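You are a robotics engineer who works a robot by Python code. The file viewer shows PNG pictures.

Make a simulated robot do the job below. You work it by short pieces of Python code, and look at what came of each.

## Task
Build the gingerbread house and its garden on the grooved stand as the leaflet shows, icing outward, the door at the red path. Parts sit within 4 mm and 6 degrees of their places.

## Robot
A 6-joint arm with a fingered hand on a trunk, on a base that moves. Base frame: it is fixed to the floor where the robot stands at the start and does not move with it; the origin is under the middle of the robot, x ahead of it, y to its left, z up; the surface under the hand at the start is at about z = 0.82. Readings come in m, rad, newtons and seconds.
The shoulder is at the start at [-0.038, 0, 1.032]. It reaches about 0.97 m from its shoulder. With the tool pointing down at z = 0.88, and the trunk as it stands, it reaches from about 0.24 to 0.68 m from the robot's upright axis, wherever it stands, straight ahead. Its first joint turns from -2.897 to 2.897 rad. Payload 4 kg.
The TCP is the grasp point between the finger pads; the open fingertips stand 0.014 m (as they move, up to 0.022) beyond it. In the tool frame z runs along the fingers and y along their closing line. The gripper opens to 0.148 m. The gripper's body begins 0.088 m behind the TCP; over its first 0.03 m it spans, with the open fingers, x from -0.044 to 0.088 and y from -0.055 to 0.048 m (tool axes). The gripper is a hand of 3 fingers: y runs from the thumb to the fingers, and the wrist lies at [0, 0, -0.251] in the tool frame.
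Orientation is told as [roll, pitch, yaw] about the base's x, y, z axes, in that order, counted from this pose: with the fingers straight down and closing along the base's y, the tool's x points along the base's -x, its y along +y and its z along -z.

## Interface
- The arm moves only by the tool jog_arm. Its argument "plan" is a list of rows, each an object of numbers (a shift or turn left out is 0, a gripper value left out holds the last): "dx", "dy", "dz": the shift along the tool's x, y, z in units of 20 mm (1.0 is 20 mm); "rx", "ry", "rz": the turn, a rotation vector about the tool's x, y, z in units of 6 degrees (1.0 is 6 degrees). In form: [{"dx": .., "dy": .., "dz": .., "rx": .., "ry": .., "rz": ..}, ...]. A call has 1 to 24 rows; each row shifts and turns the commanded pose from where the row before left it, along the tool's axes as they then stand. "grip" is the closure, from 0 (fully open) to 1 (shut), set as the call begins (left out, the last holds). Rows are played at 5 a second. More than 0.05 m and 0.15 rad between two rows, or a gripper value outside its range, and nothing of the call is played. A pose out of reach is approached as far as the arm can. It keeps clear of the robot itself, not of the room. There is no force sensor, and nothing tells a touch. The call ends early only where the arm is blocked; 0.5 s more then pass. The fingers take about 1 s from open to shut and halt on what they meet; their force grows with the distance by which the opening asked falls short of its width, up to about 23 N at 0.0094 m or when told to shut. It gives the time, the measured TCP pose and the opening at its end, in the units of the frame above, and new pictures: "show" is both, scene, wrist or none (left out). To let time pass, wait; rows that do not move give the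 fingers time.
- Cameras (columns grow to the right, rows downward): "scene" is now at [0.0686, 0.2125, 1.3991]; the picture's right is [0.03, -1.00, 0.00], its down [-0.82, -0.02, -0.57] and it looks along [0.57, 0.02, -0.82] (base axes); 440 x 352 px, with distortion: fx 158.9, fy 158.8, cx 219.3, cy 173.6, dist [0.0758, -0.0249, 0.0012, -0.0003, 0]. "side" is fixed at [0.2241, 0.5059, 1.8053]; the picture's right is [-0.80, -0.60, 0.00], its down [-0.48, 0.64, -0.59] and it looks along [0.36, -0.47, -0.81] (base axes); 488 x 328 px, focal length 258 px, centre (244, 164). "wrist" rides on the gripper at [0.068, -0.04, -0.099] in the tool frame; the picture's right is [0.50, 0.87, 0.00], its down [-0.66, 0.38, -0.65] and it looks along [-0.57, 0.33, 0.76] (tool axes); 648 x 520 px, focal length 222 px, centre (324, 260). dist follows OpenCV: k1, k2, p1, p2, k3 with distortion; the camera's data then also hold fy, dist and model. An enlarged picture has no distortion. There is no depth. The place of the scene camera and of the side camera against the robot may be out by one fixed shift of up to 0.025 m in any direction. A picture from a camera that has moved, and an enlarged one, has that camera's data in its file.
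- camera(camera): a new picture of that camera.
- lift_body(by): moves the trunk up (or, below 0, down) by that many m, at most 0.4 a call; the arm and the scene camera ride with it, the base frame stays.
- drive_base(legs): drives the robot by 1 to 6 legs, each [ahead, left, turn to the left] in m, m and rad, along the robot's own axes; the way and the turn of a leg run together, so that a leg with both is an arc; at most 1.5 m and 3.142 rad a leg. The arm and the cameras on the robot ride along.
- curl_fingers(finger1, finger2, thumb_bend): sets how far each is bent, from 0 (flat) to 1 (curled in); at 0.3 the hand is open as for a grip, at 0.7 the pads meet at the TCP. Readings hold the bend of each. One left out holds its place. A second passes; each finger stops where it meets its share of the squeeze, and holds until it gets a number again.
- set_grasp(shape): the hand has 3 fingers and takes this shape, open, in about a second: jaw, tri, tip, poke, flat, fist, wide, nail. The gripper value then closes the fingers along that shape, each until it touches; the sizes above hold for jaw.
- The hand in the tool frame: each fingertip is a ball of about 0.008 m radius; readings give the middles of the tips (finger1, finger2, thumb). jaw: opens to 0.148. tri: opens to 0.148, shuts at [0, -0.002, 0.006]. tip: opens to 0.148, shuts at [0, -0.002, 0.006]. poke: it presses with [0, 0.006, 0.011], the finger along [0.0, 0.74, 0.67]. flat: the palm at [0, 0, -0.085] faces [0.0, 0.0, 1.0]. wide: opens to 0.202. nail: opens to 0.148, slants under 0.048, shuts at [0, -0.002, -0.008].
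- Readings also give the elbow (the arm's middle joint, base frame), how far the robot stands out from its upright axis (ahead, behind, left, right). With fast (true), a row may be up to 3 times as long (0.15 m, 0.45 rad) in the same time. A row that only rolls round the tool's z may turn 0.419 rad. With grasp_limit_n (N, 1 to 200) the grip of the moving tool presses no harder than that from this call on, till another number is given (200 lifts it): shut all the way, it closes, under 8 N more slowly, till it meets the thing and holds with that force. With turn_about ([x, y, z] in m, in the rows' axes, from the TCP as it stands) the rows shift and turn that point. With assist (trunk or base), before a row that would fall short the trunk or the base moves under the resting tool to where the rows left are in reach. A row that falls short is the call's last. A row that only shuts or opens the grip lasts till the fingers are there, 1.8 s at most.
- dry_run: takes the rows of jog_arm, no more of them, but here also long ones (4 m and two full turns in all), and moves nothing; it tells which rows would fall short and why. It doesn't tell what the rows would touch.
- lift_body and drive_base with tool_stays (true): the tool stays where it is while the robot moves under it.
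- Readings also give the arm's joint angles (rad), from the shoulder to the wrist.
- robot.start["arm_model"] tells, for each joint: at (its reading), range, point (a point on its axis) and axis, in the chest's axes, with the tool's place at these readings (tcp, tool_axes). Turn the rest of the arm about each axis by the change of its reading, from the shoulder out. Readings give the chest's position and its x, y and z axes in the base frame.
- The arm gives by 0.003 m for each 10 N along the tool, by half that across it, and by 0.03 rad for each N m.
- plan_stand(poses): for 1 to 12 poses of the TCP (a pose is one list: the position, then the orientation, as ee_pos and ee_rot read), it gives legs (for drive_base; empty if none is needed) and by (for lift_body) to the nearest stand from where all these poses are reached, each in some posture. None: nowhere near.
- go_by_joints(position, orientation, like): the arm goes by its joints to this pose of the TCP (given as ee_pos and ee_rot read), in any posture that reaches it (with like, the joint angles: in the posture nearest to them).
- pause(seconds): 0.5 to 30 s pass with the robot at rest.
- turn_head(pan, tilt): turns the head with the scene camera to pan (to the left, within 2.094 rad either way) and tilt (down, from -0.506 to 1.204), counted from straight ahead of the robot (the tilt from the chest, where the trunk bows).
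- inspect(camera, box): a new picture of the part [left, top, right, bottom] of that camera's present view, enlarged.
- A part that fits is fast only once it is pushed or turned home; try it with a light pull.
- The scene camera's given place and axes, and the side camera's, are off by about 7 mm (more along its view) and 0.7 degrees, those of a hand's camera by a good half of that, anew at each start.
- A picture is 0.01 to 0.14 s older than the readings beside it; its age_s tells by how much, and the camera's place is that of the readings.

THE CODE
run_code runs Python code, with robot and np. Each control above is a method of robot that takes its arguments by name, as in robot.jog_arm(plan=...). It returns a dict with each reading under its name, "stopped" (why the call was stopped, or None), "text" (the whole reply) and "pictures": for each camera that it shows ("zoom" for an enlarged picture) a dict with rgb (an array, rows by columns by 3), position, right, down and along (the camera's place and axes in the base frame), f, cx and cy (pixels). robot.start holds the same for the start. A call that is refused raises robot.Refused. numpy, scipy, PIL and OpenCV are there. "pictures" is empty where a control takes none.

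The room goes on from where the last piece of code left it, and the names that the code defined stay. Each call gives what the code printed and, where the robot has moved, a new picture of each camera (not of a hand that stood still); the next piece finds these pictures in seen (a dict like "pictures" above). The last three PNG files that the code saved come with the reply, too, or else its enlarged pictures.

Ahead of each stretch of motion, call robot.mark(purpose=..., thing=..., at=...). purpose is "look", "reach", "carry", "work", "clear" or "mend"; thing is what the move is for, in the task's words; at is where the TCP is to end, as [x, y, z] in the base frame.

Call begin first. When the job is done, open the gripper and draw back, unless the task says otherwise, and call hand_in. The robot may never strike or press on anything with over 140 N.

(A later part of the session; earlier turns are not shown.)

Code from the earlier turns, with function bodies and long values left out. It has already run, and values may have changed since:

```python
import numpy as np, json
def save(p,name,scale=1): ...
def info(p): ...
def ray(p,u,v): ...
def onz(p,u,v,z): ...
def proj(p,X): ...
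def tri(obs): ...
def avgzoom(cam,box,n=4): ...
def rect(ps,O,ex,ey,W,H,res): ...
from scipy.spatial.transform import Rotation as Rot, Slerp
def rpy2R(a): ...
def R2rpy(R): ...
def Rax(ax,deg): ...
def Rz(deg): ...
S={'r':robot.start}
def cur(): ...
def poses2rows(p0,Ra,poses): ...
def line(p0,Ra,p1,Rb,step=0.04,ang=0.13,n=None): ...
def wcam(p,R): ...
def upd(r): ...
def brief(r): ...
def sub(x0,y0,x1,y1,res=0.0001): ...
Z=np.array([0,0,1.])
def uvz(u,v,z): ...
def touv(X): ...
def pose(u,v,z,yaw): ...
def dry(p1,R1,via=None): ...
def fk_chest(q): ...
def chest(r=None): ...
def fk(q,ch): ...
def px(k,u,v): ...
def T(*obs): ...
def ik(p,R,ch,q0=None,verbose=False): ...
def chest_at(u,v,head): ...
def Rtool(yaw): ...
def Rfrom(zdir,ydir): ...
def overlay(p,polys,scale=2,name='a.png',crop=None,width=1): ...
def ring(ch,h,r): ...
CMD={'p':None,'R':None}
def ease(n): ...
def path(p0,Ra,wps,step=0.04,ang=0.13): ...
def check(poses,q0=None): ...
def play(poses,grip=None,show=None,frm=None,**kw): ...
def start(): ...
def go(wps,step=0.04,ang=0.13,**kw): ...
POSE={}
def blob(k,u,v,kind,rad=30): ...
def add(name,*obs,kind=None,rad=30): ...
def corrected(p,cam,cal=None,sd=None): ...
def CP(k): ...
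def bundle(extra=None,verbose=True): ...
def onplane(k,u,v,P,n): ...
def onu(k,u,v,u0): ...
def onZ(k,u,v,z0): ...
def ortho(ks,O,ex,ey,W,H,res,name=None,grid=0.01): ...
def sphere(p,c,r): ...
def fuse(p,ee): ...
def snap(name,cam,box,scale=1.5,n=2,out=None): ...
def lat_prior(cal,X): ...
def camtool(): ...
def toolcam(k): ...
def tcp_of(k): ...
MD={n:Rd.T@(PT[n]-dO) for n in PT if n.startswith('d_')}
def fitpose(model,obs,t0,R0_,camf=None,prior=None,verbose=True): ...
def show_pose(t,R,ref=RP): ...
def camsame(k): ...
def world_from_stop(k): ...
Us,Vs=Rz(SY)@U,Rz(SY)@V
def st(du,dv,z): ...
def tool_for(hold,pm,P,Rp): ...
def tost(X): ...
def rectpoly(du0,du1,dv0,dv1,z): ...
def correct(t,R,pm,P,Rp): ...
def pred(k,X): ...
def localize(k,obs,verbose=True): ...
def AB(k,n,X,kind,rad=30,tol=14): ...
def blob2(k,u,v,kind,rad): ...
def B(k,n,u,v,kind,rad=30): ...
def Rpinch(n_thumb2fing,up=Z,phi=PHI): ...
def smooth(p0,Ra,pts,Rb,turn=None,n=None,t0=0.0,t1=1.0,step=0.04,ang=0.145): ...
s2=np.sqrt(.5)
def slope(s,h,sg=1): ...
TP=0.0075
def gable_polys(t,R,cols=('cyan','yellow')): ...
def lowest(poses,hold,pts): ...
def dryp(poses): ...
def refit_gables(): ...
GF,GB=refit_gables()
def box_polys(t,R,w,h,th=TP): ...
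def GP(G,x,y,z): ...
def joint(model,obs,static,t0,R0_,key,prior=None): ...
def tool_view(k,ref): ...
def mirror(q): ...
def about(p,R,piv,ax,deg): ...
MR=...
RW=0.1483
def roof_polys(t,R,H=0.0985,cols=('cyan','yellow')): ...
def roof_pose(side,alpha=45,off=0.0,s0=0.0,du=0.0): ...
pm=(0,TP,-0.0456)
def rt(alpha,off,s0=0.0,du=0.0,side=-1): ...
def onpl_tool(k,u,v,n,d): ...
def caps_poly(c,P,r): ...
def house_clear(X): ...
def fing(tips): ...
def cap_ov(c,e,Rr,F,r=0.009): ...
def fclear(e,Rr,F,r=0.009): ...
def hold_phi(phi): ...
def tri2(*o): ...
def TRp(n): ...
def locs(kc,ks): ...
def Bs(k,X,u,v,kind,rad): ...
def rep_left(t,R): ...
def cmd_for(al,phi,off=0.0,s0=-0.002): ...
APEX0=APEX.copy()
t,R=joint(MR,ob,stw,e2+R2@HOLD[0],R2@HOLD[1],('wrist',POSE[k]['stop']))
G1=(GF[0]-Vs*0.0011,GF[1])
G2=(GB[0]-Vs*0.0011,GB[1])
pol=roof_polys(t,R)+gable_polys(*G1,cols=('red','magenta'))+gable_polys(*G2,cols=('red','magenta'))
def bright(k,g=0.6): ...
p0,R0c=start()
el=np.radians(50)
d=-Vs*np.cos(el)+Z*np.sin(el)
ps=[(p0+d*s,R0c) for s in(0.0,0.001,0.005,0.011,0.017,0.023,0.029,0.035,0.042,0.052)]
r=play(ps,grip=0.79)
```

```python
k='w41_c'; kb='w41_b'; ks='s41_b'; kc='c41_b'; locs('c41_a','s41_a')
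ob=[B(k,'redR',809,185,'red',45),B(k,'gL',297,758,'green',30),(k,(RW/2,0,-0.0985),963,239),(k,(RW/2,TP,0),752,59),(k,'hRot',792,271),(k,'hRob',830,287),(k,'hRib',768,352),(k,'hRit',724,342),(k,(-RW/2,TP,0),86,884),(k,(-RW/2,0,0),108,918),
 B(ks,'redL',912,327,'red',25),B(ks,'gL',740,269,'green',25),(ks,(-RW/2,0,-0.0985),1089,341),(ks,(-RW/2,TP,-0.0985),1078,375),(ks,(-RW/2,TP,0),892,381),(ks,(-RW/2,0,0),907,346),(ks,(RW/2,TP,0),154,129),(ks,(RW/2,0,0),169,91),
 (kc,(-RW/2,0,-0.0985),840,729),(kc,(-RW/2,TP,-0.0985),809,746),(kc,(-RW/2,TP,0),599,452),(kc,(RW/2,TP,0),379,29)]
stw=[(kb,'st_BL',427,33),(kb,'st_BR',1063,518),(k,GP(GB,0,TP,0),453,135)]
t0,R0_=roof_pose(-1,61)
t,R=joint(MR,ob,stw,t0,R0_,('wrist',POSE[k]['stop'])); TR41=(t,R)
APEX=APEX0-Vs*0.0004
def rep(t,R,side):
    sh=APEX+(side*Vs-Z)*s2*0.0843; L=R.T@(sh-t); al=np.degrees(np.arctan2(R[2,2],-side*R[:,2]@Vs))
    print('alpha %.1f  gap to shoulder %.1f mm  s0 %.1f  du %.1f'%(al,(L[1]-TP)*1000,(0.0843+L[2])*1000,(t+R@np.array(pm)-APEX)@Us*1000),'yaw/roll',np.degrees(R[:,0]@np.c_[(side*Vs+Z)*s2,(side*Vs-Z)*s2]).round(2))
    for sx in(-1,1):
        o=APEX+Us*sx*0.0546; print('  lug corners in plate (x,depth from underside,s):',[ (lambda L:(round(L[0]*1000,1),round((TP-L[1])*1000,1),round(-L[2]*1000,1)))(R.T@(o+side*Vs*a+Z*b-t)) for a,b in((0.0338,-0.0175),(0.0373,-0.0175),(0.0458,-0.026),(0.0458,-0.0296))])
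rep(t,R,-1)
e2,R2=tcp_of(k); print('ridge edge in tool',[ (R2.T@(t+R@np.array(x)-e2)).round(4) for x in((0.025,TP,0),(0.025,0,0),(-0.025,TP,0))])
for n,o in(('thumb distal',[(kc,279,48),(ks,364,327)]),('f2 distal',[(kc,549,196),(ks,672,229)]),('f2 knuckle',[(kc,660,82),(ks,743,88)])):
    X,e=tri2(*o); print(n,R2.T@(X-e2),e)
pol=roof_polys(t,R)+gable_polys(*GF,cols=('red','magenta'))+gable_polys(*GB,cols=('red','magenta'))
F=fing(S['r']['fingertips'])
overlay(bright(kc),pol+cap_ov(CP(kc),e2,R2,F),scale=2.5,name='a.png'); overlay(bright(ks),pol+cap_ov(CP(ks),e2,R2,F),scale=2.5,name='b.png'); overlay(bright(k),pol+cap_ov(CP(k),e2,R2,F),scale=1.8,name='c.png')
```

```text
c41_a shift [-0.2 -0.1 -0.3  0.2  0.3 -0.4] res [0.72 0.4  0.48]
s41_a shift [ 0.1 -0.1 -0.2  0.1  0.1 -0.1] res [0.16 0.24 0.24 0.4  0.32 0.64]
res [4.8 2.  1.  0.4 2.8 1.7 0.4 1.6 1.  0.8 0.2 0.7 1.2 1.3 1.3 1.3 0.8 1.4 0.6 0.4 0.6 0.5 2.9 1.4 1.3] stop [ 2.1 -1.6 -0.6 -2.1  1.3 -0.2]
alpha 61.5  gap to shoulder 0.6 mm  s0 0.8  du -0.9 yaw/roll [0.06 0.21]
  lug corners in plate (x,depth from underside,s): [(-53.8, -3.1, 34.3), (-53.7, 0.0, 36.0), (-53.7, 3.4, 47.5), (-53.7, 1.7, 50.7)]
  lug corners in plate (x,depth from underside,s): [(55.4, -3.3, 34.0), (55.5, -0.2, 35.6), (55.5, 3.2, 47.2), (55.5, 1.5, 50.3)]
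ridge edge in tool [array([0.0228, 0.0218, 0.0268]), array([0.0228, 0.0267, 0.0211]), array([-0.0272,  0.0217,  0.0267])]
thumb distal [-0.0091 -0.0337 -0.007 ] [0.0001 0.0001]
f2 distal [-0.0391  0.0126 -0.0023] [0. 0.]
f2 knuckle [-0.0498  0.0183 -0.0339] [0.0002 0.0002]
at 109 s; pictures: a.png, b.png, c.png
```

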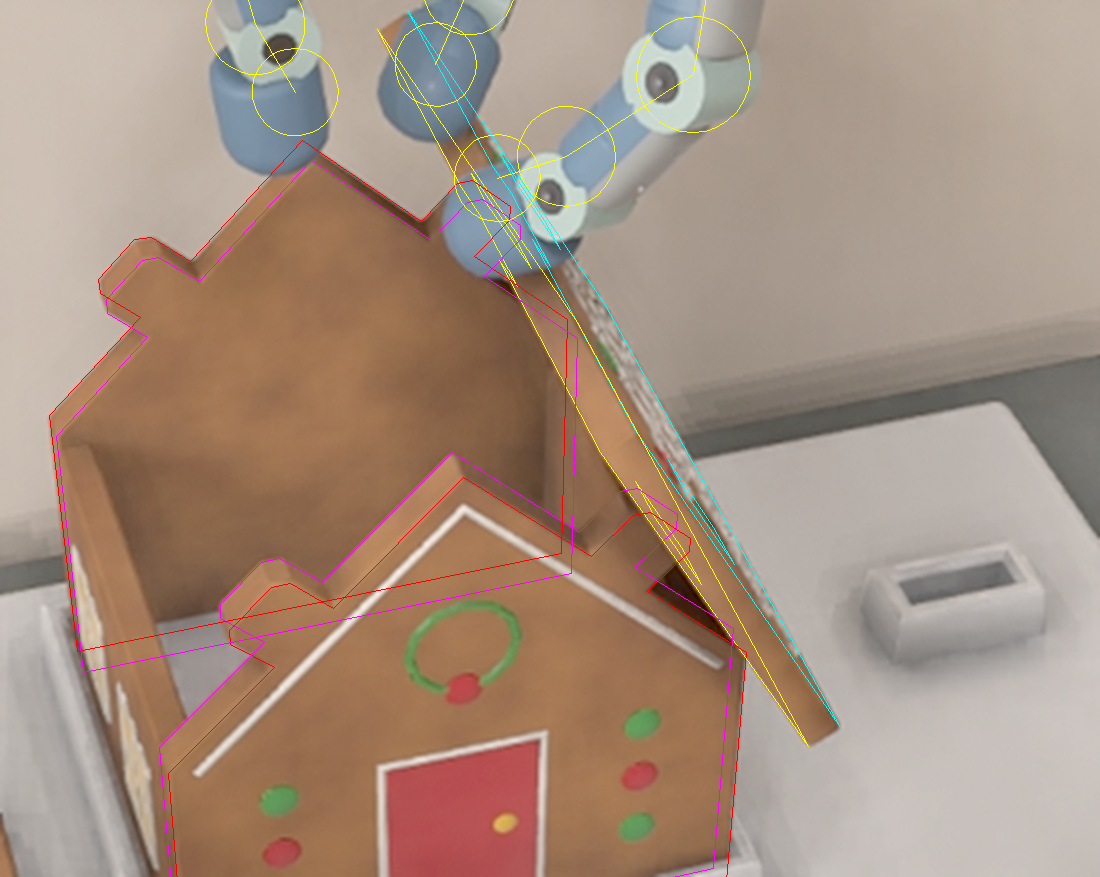

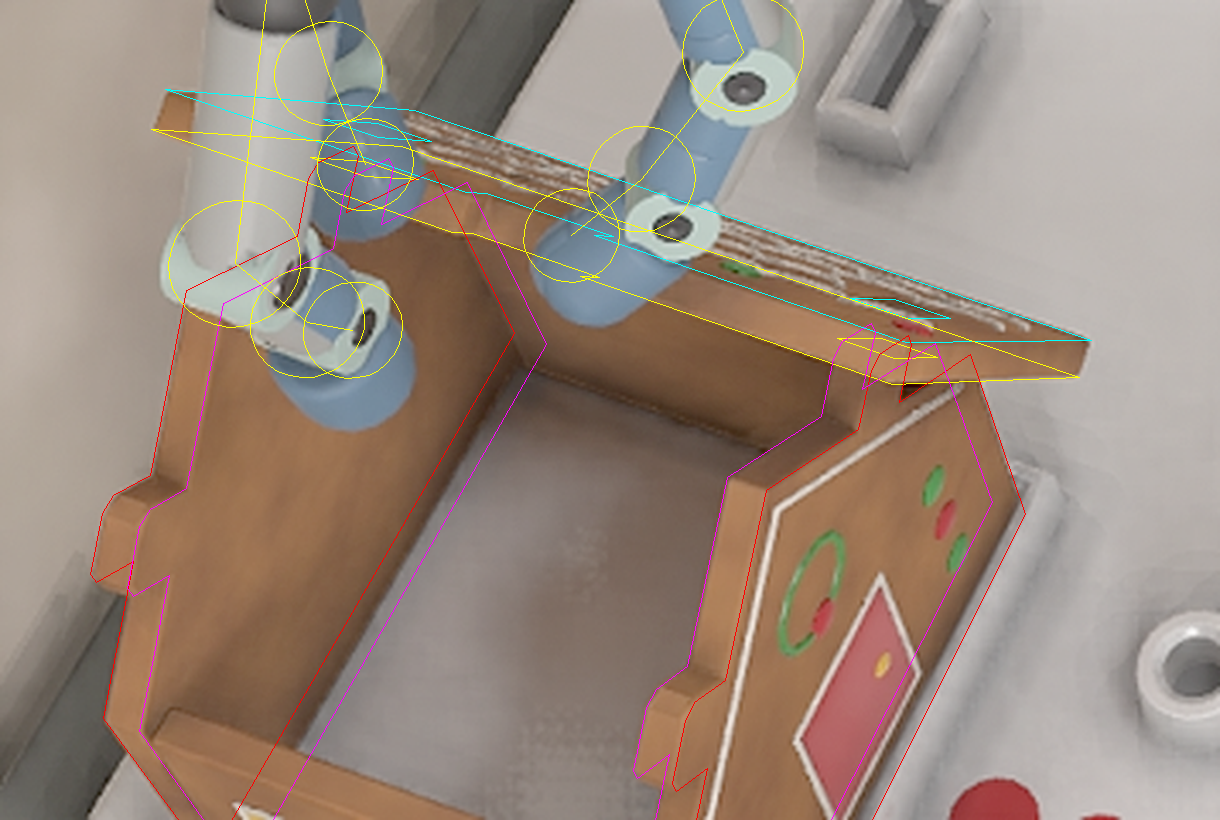

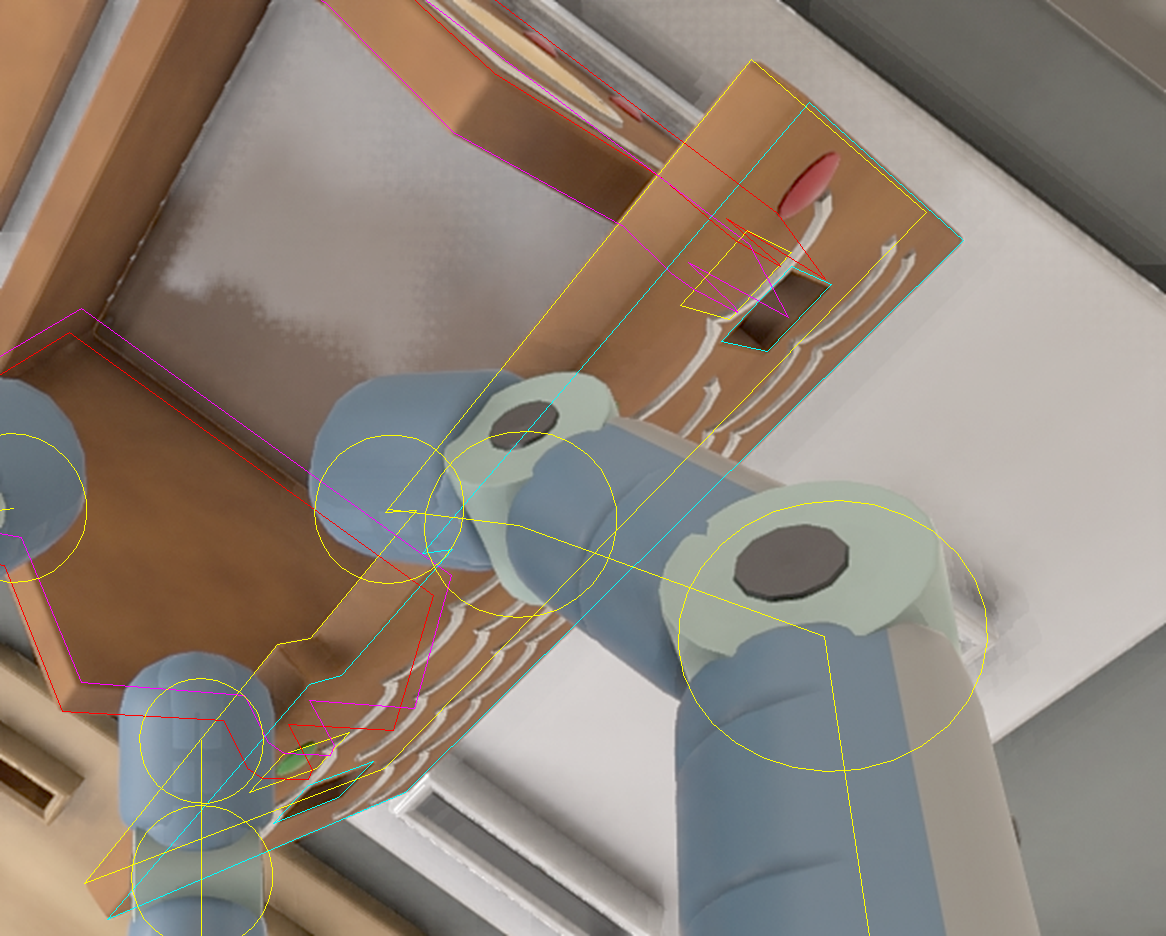

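```python
X,e=tri2((kc,276,124),(ks,352,369)); thc=R2.T@(X-e2); print('thumb tip centre',thc,e)
X,e=tri2((kc,492,226),(ks,592,268)); print('f2 tip centre',R2.T@(X-e2),e)
X,e=tri2((kc,430,90),(ks,365,182)); print('f1 tip centre',R2.T@(X-e2),e)
t,R=TR41; n=-R[:,1]; C=t+R@np.array([0,0,-0.046])
dpc=CMD['p']-e2; Rc=CMD['R']
thc0=np.array([0,thc[1],thc[2]])
def at(c): return c-R2@thc0+dpc
c0=C+n*0.0105
tt,Rt=roof_pose(-1,45,0,0.0005); cS=tt+Rt@np.array([0,0,-0.046])-Rt[:,1]*0.0105
print(touv(c0),touv(cS),touv(at(c0)),touv(CMD['p']))
pre=at(c0-Vs*0.009)
p0,_=start()
ps=smooth(p0,Rc,[p0+uvz(0,-0.02,0.02),pre+uvz(0,-0.022,0.06),pre],Rc,step=0.022)
tips=[thc0,np.array([0.022,0.013,0.011]),np.array([-0.022,0.013,0.011]),np.array([0,-0.035,-0.006]),np.array([0,-0.055,-0.034]),np.array([0.035,0.02,-0.002])]
def pclear(X,t,R):
    L=(np.atleast_2d(X)-t)@R
    d=np.c_[np.maximum(np.abs(L[:,0])-RW/2,0),np.maximum(np.maximum(-L[:,1],L[:,1]-TP),0),np.maximum(np.maximum(L[:,2],-0.0985-L[:,2]),0)]
    return np.linalg.norm(d,axis=1)
for p,Rr in [(p0,Rc)]+ps: print(touv(p),(1000*(pclear([p-dpc+R2@x for x in tips],t,R)-0.0097)).round(1))
print(check(ps))
```

```text
thumb tip centre [-0.0005 -0.0256  0.0132] [0.0001 0.0001]
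f2 tip centre [-0.0224  0.0135  0.015 ] [0.0003 0.0003]
f1 tip centre [0.0222 0.0135 0.0127] [0.0001 0.0001]
[0.7591 0.041  0.9407] [0.7603 0.0534 0.9384] [0.7566 0.0165 0.9444] [0.7603 0.0938 1.0055]
[0.7603 0.0938 1.0055] [39.5  7.3  7.2 55.8 88.1 14.4]
[0.7599 0.076  1.0125] [32.6 13.2 13.1 52.2 86.  26.9]
[0.7593 0.0567 1.0117] [23.4 24.8 24.8 44.6 79.  39.6]
[0.7585 0.0381 1.0064] [18.5 38.3 38.3 38.7 71.3 52.7]
[0.7577 0.0214 0.9966] [21.4 48.4 48.4 35.4 63.2 62.8]
[0.757  0.0088 0.982 ] [25.4 52.5 52.5 33.8 53.4 66.9]
[0.7566 0.004  0.9634] [20.8 47.9 47.9 29.1 40.4 62.3]
[0.7564 0.0075 0.9444] [ 8.7 35.7 35.8 17.  25.1 50.1]
{'err': 0.0, 'qmin': array([0.13, 0.51, 0.  , 0.75, 0.39, 1.54, 1.31]), 'qmax': array([0.25, 0.53, 0.  , 0.94, 0.41, 1.69, 1.49]), 'qend': array([0.25, 0.52, 0.  , 0.94, 0.41, 1.54, 1.31])}
at 109 s; pictures: none, as the robot has not moved
```

```python
push=[(at(c0+Vs*a+Z*b),Rc) for a,b in((-0.003,0),(0.001,0),(0.004,0),(0.007,-0.0005),(0.0095,-0.0012))]
robot.mark(purpose='mend',thing='right roof plate',at=list(map(float,push[-1][0])))
r=play(ps+push)
snap('w42_b','wrist',[220,40,600,400],scale=2,out='a')
snap('c42_a','scene',[190,135,245,195],scale=2.5,out='b')
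snap('s42_a','side',[140,190,215,255],scale=2.5,out='c')
```

```text
t 112.2 uvz [0.7569 0.0243 0.9442] err mm [ 0.1 -1.7  1. ] deg [-0.03  0.17 -0.03] w 0.0302 q [0.218, 0.513, 0.0, 0.958, 0.401, 1.527, 1.335] stopped None
{"joints allow a turn about the tool's z of": [1.571, -4.189]}
at 112 s; pictures: scene, wrist, side, a.png, b.png, c.png
```

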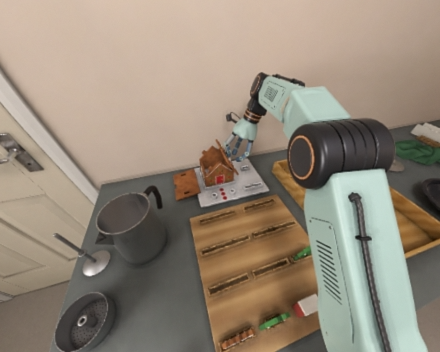

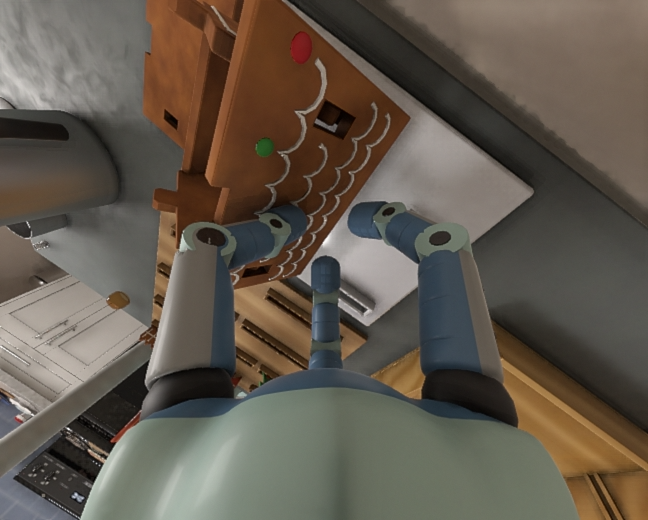

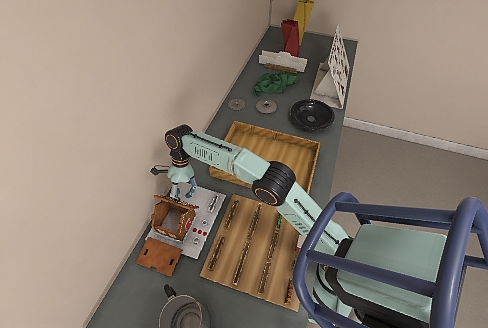

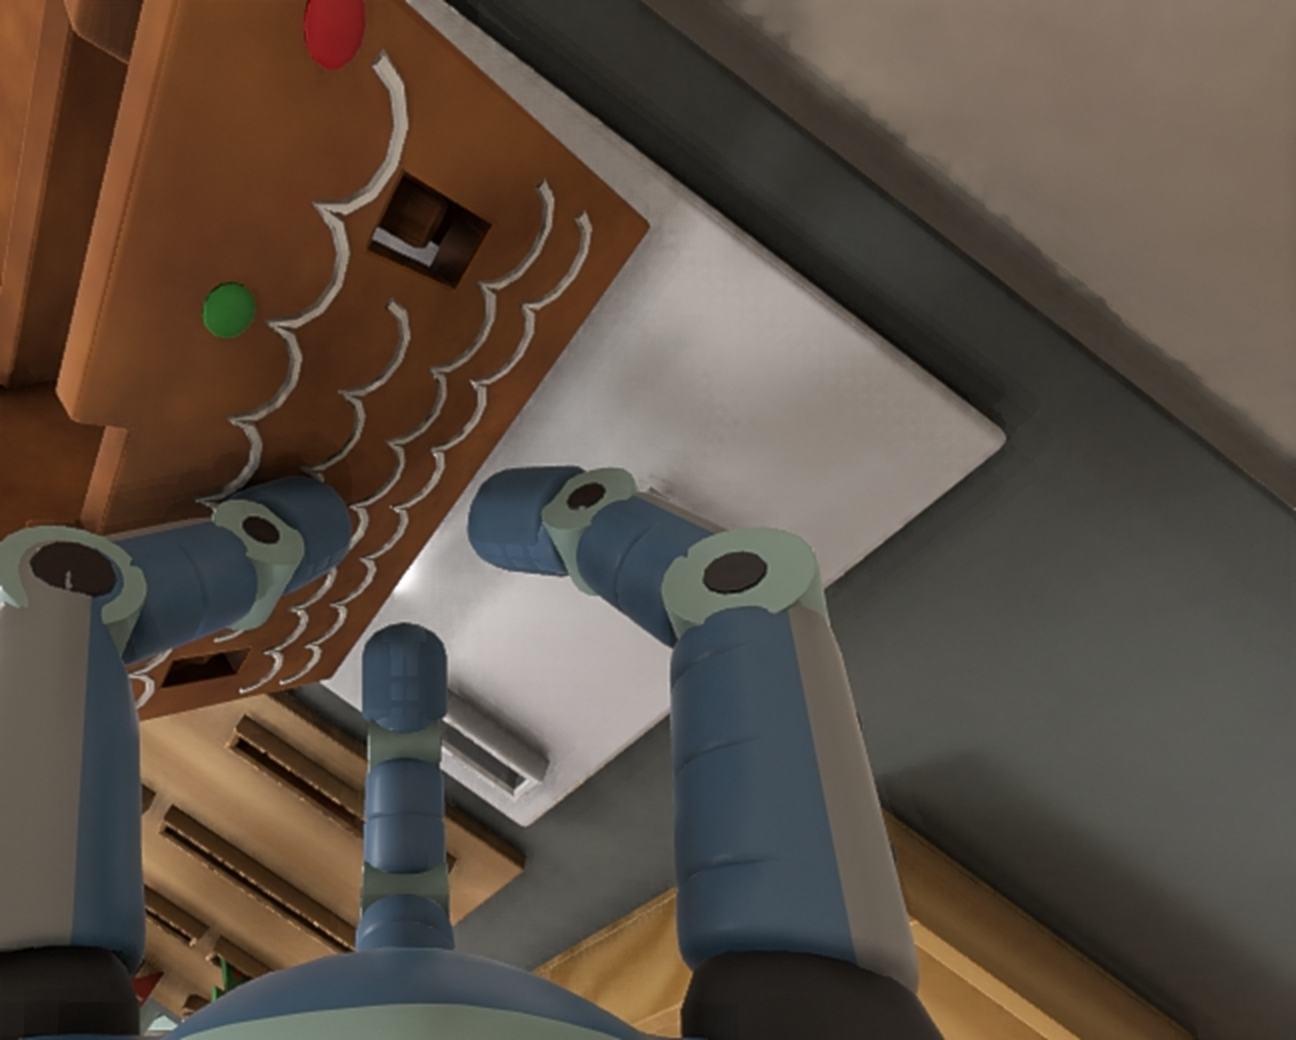

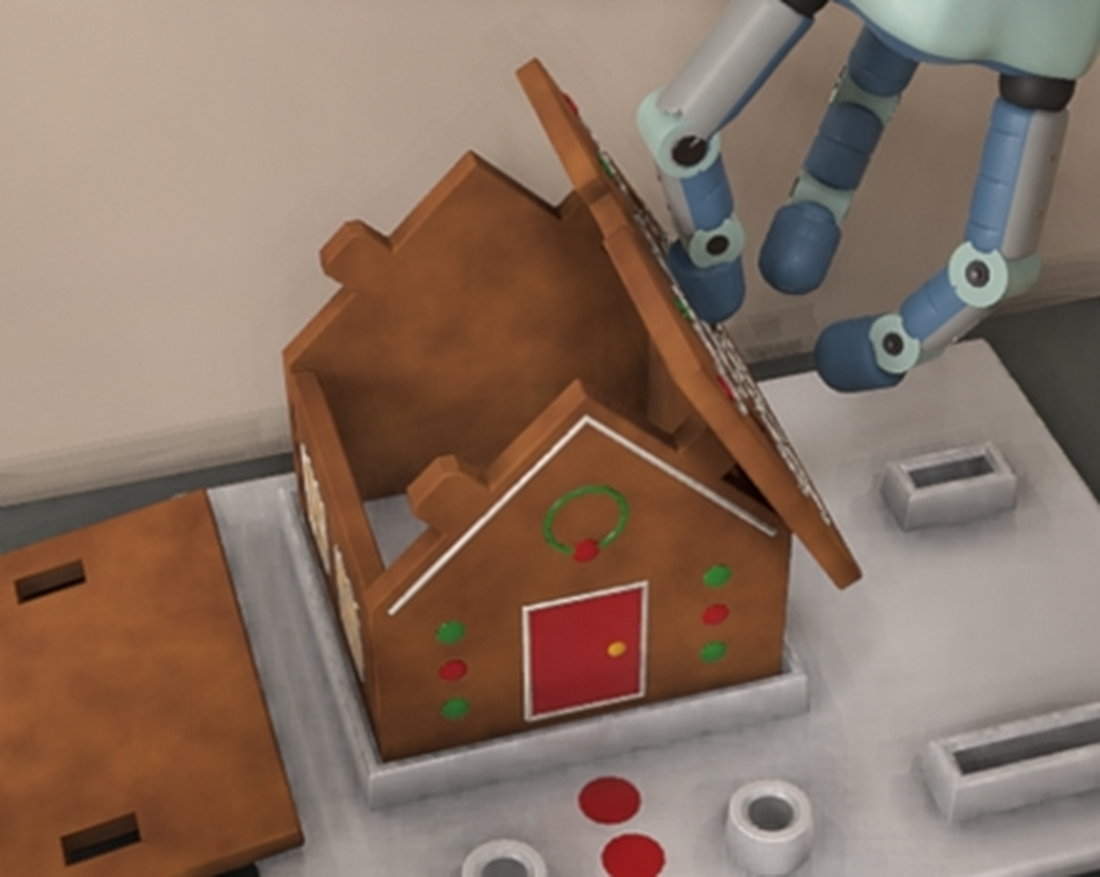

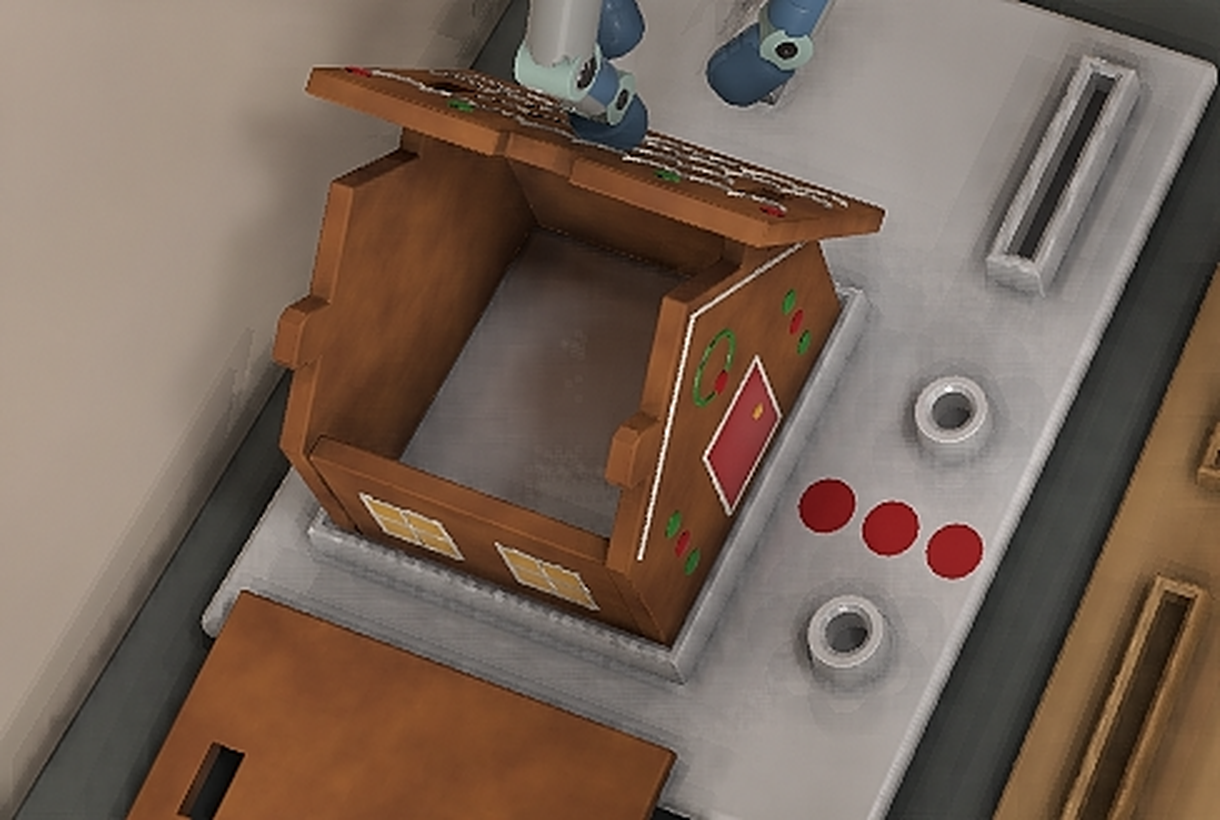

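```python
print(S['r']['fingertips'])
snap('w42_c','wrist',[300,85,370,155],scale=1.5,out=None)
snap('c42_b','scene',[216,150,238,178],scale=2.2,out=None)
snap('s42_b','side',[178,195,198,215],scale=2,out=None)
overlay(bright('w42_c',0.5),[],scale=1.5,name='a.png'); overlay(bright('c42_b',0.55),[],scale=2.2,name='b.png'); overlay(bright('s42_b',0.55),[],scale=2,name='c.png')
```

```text
[[0.0205, 0.0117, 0.0062], [-0.0199, 0.0118, 0.0064], [-0.0001, -0.0225, 0.0053]]
at 112 s; pictures: a.png, b.png, c.png
```

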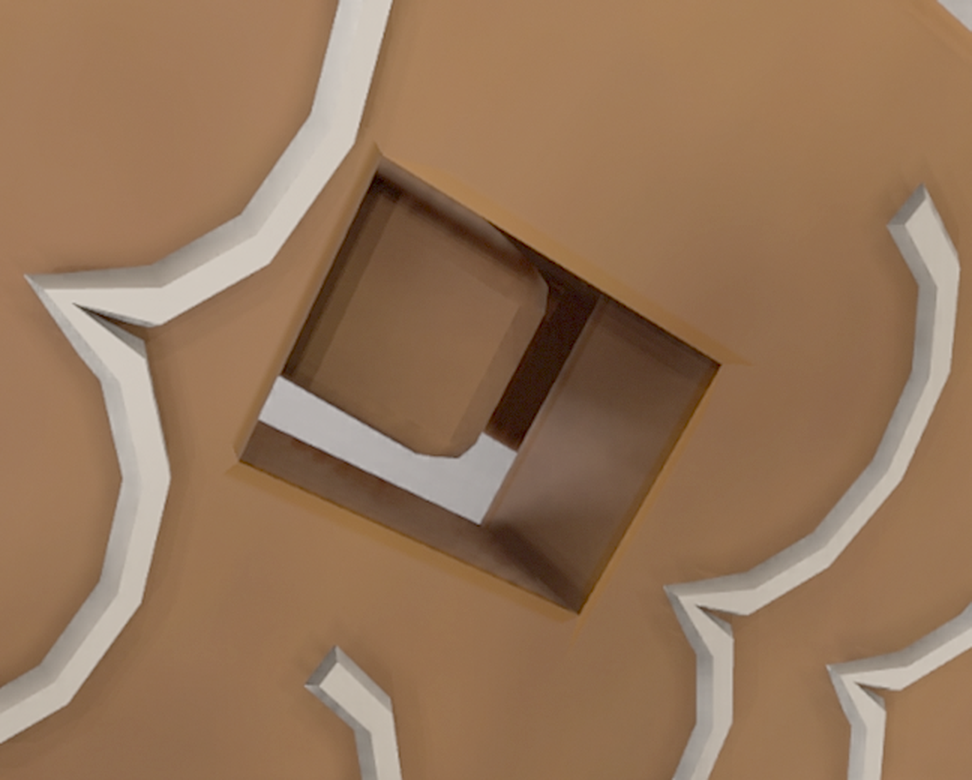

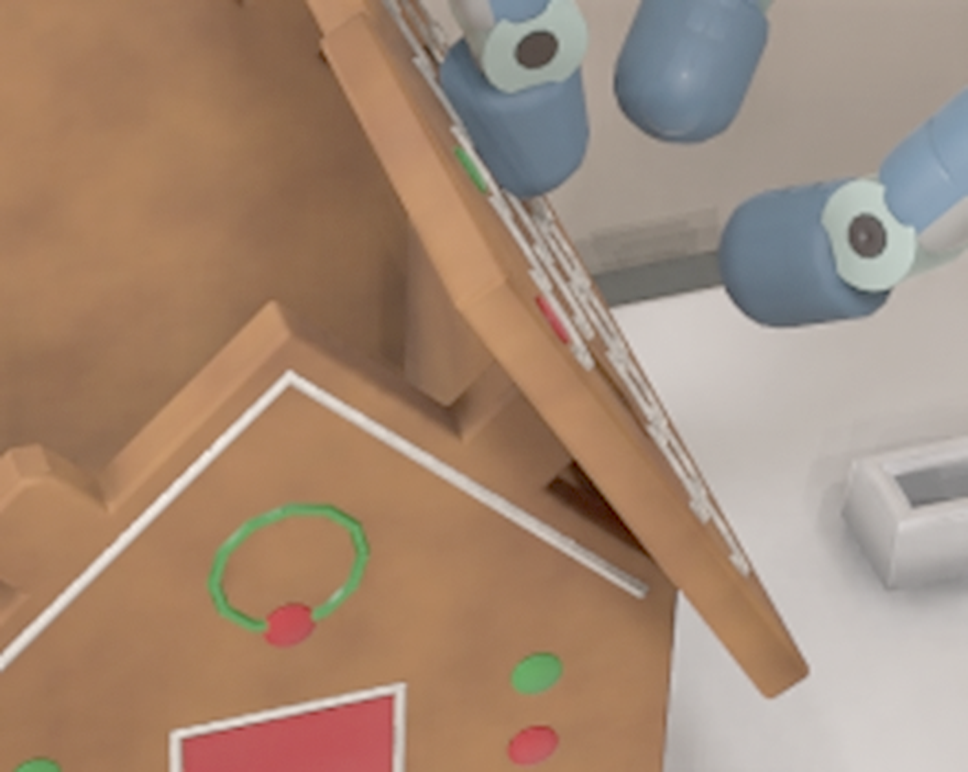

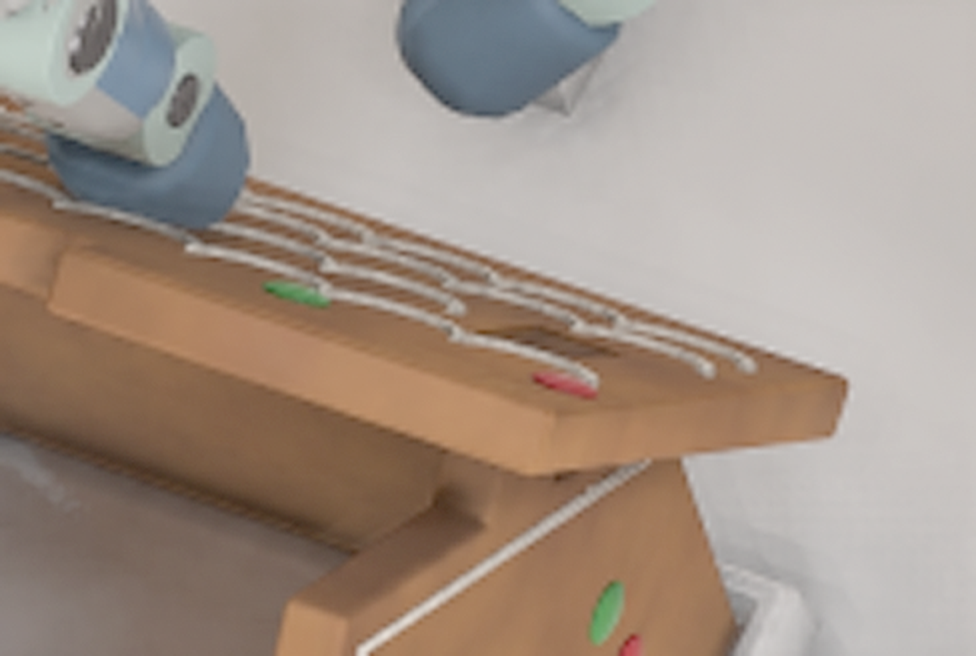

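```python
k='w42_b'; kz='w42_c'; ks='s42_a'; kc='c42_a'; locs(kc,ks)
gf=[(kc,(0,TP,0),577,381),(kc,(-0.0597,TP,-0.0597),366,596),(kc,(-0.0257,TP,-0.0257),481,480),(kc,(-0.0338,TP,-0.0175),452,456),(kc,(-0.0458,TP,-0.026),408,487),
    B(kc,'d_redL',452,671,'red',20),B(kc,'d_redR',715,614,'red',20),B(ks,'d_redL',682,544,'red',15),B(ks,'d_redR',796,322,'red',15),(ks,(0,TP,0),664,296),(ks,(0,0,0),688,305),(ks,(-0.0597,0,-0.0597),630,578)]
print(list(MD.keys())[:6])
gf=[o for o in gf if not isinstance(o[1],str) or o[1] in MD]
G1=fitpose(MD,gf,*GF,prior=np.r_[[.003]*3,[.02]*3]); print('front shift',(touv(G1[0]-GF[0])*1000).round(1),touv(np.degrees(Rot.from_matrix(G1[1]@GF[1].T).as_rotvec())).round(2))
gb=[(kc,(0,0,0),471,149),(kc,(0,TP,0),477,163),(kc,(0.0597,0,-0.0597),283,355),(kc,(0.0257,TP,-0.0257),392,249),(kc,(0.0458,0,-0.026),320,250),(kc,(-0.0257,TP,-0.0257),561,217),
    (ks,(0,0,0),331,182),(ks,(0,TP,0),353,189),(ks,(0.0597,0,-0.0597),279,447),(ks,(-0.0257,TP,-0.0257),421,155),(ks,(-0.0257,0,-0.0257),400,148),(ks,(0.0458,0,-0.0296),274,362)]
G2=fitpose(MD,gb,*GB,prior=np.r_[[.003]*3,[.02]*3]); print('back shift',(touv(G2[0]-GB[0])*1000).round(1),touv(np.degrees(Rot.from_matrix(G2[1]@GB[1].T).as_rotvec())).round(2))
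ob=[B(k,'gR',229,310,'green',45),(k,(RW/2,0,-0.0985),650,222),(k,(-RW/2,0,-0.0985),329,680),(kz,'hRot',380,155),(kz,'hRob',725,365),(kz,'hRib',581,616),(kz,'hRit',236,460),(k,(0.0128,0,0),76,422),(k,(0.0128,0,-0.008),127,428),
 B(ks,'redL',771,211,'red',25),B(ks,'gL',667,177,'green',25),B(ks,'gR',461,105,'green',25),B(ks,'redR',356,71,'red',25),(ks,(-RW/2,0,-0.0985),885,211),(ks,(-RW/2,TP,-0.0985),879,233),(ks,(-RW/2,TP,0),756,248),(ks,(RW/2,TP,0),305,92),(ks,(RW/2,0,0),314,67),
 (kc,(-RW/2,0,-0.0985),862,575),(kc,(-RW/2,TP,-0.0985),843,590),(kc,(-RW/2,TP,0),675,381),(kc,(RW/2,TP,0),514,72),(kc,(RW/2,0,0),536,58)]
t,R=joint(MR,ob,[(k,'st_BR',1008,437)],*TR41,('wrist',POSE[k]['stop'])); TR42=(t,R); rep(t,R,-1)
for G,sg in((G1,1),(G2,-1)):
    for y in(0,TP): print([ (lambda L:(round(L[0]*1000,1),round((TP-L[1])*1000,1),round(-L[2]*1000,1)))(R.T@(GP(G,sg*a,y,b)-t)) for a,b in((0.0338,-0.0175),(0.0373,-0.0175),(0.0458,-0.026),(0.0597,-0.0597))])
e2,R2=tcp_of(k); L=R.T@(e2+R2@(thc0+np.array([0,0.0012,-0.001]))-t); print('thumb centre in plate',L)
pol=roof_polys(t,R)+gable_polys(*G1,cols=('red','magenta'))+gable_polys(*G2,cols=('red','magenta'))
overlay(bright(kz,0.5),pol,scale=1.5,name='a.png'); overlay(bright('c42_b',0.55),pol,scale=2.2,name='b.png'); overlay(bright(ks),pol,scale=2.5,name='c.png')
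```

```text
c42_a shift [-0.2 -0.  -0.4  0.2  0.4 -0.3] res [0.72 0.4  0.48]
s42_a shift [ 0.1 -0.1 -0.2  0.1  0.1 -0.1] res [0.16 0.24 0.16 0.4  0.32 0.64]
['d_icing_apex', 'd_knob', 'd_redL', 'd_redR', 'd_gLU', 'd_gLL']
res [0.5, 1.1, 2.2, 0.4, 1.5, 0.5, 0.3, 0.7, 0.4, 0.7, 0.4, 1.4]
sd [0.69 0.31 0.75 0.31 0.41 0.47]
front shift [-0.1  0.6 -1.1] [-0.04 -0.51  0.12]
res [1.0, 0.7, 1.9, 1.2, 0.4, 1.9, 0.4, 0.1, 0.9, 0.2, 0.5, 0.7]
sd [0.74 0.31 0.76 0.53 0.79 0.61]
back shift [-0.3  0.7  0.1] [0.14 0.13 0.22]
res [3.2 3.6 0.6 5.1 2.9 3.7 2.4 0.7 2.1 0.7 0.8 0.5 1.5 1.3 0.6 2.1 0.2 0.5 0.7 1.  0.8 0.6 1.1 1.5] stop [ 2.3 -3.   0.1 -0.6  2.2 -1.1]
alpha 59.1  gap to shoulder 0.4 mm  s0 -0.5  du -1.3 yaw/roll [0.2  0.24]
  lug corners in plate (x,depth from underside,s): [(-53.3, -0.7, 35.6), (-53.3, 2.3, 37.4), (-53.3, 5.2, 49.1), (-53.3, 3.4, 52.1)]
  lug corners in plate (x,depth from underside,s): [(55.9, -1.2, 35.3), (55.9, 1.8, 37.0), (55.9, 4.7, 48.7), (55.9, 2.9, 51.8)]
[(-56.5, -2.1, 36.1), (-56.5, 0.9, 37.9), (-56.4, 3.8, 49.6), (-56.0, -1.6, 85.6)]
[(-49.0, -2.2, 36.0), (-49.0, 0.8, 37.8), (-48.9, 3.8, 49.5), (-48.5, -1.6, 85.5)]
[(58.9, -2.1, 34.5), (58.9, 0.9, 36.3), (59.0, 3.9, 47.9), (59.1, -1.3, 84.0)]
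[(51.4, -2.0, 34.5), (51.4, 1.0, 36.3), (51.5, 3.9, 48.0), (51.6, -1.3, 84.0)]
thumb centre in plate [-0.0007 -0.0065 -0.0445]
at 112 s; pictures: a.png, b.png, c.png
```

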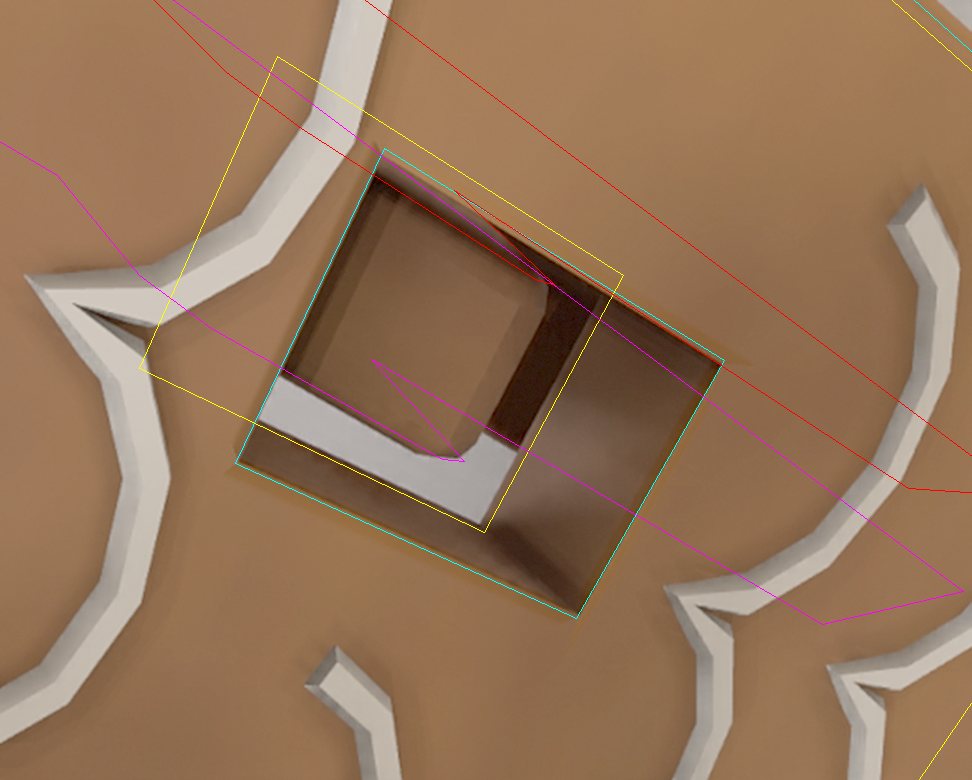

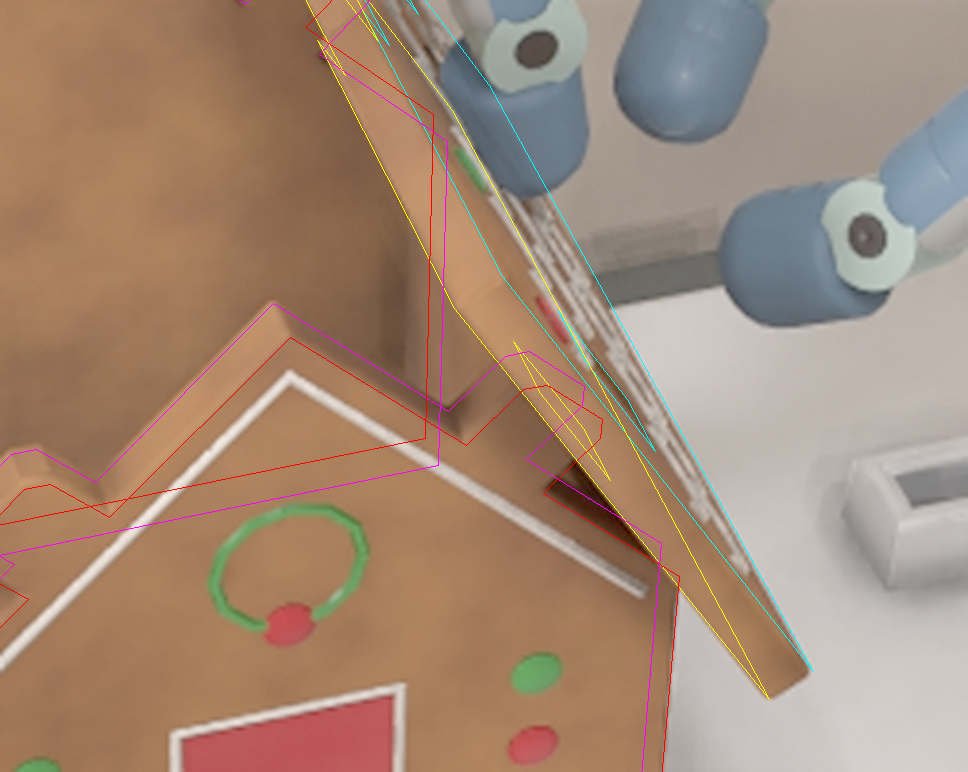

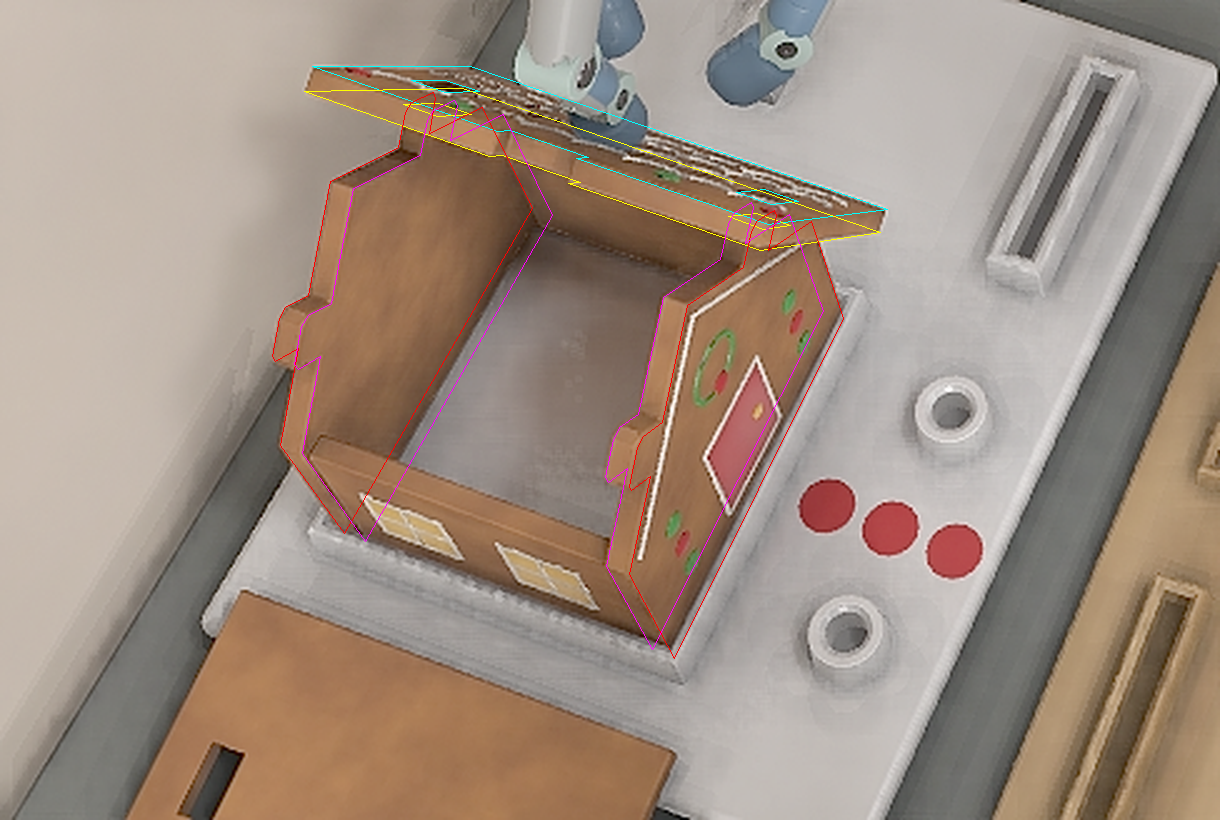

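```python
p0,Rc=start()
push=[(p0+Vs*a+Z*b,Rc) for a,b in((0.002,0.0008),(0.004,0.0012),(0.0058,0.001))]
robot.mark(purpose='mend',thing='right roof plate',at=list(map(float,push[-1][0])))
r=play(push); print(r['fingertips'])
snap('w43_b','wrist',[220,40,600,400],scale=2,out=None)
snap('c43_a','scene',[190,135,245,195],scale=2.5,out='b')
snap('s43_a','side',[140,190,215,255],scale=2.5,out='c')
```

```text
t 113.1 uvz [0.7579 0.0309 0.944 ] err mm [ 1.1 -0.9 -0.2] deg [-0.26  0.29 -0.03] w 0.031 q [0.206, 0.51, 0.0, 0.963, 0.398, 1.522, 1.346] stopped None
{"joints allow a turn about the tool's z of": [1.571, -4.363]}
[[0.0205, 0.0117, 0.0062], [-0.0199, 0.0118, 0.0064], [0.0, -0.0246, 0.0057]]
at 113 s; pictures: scene, wrist, side, b.png, c.png
```

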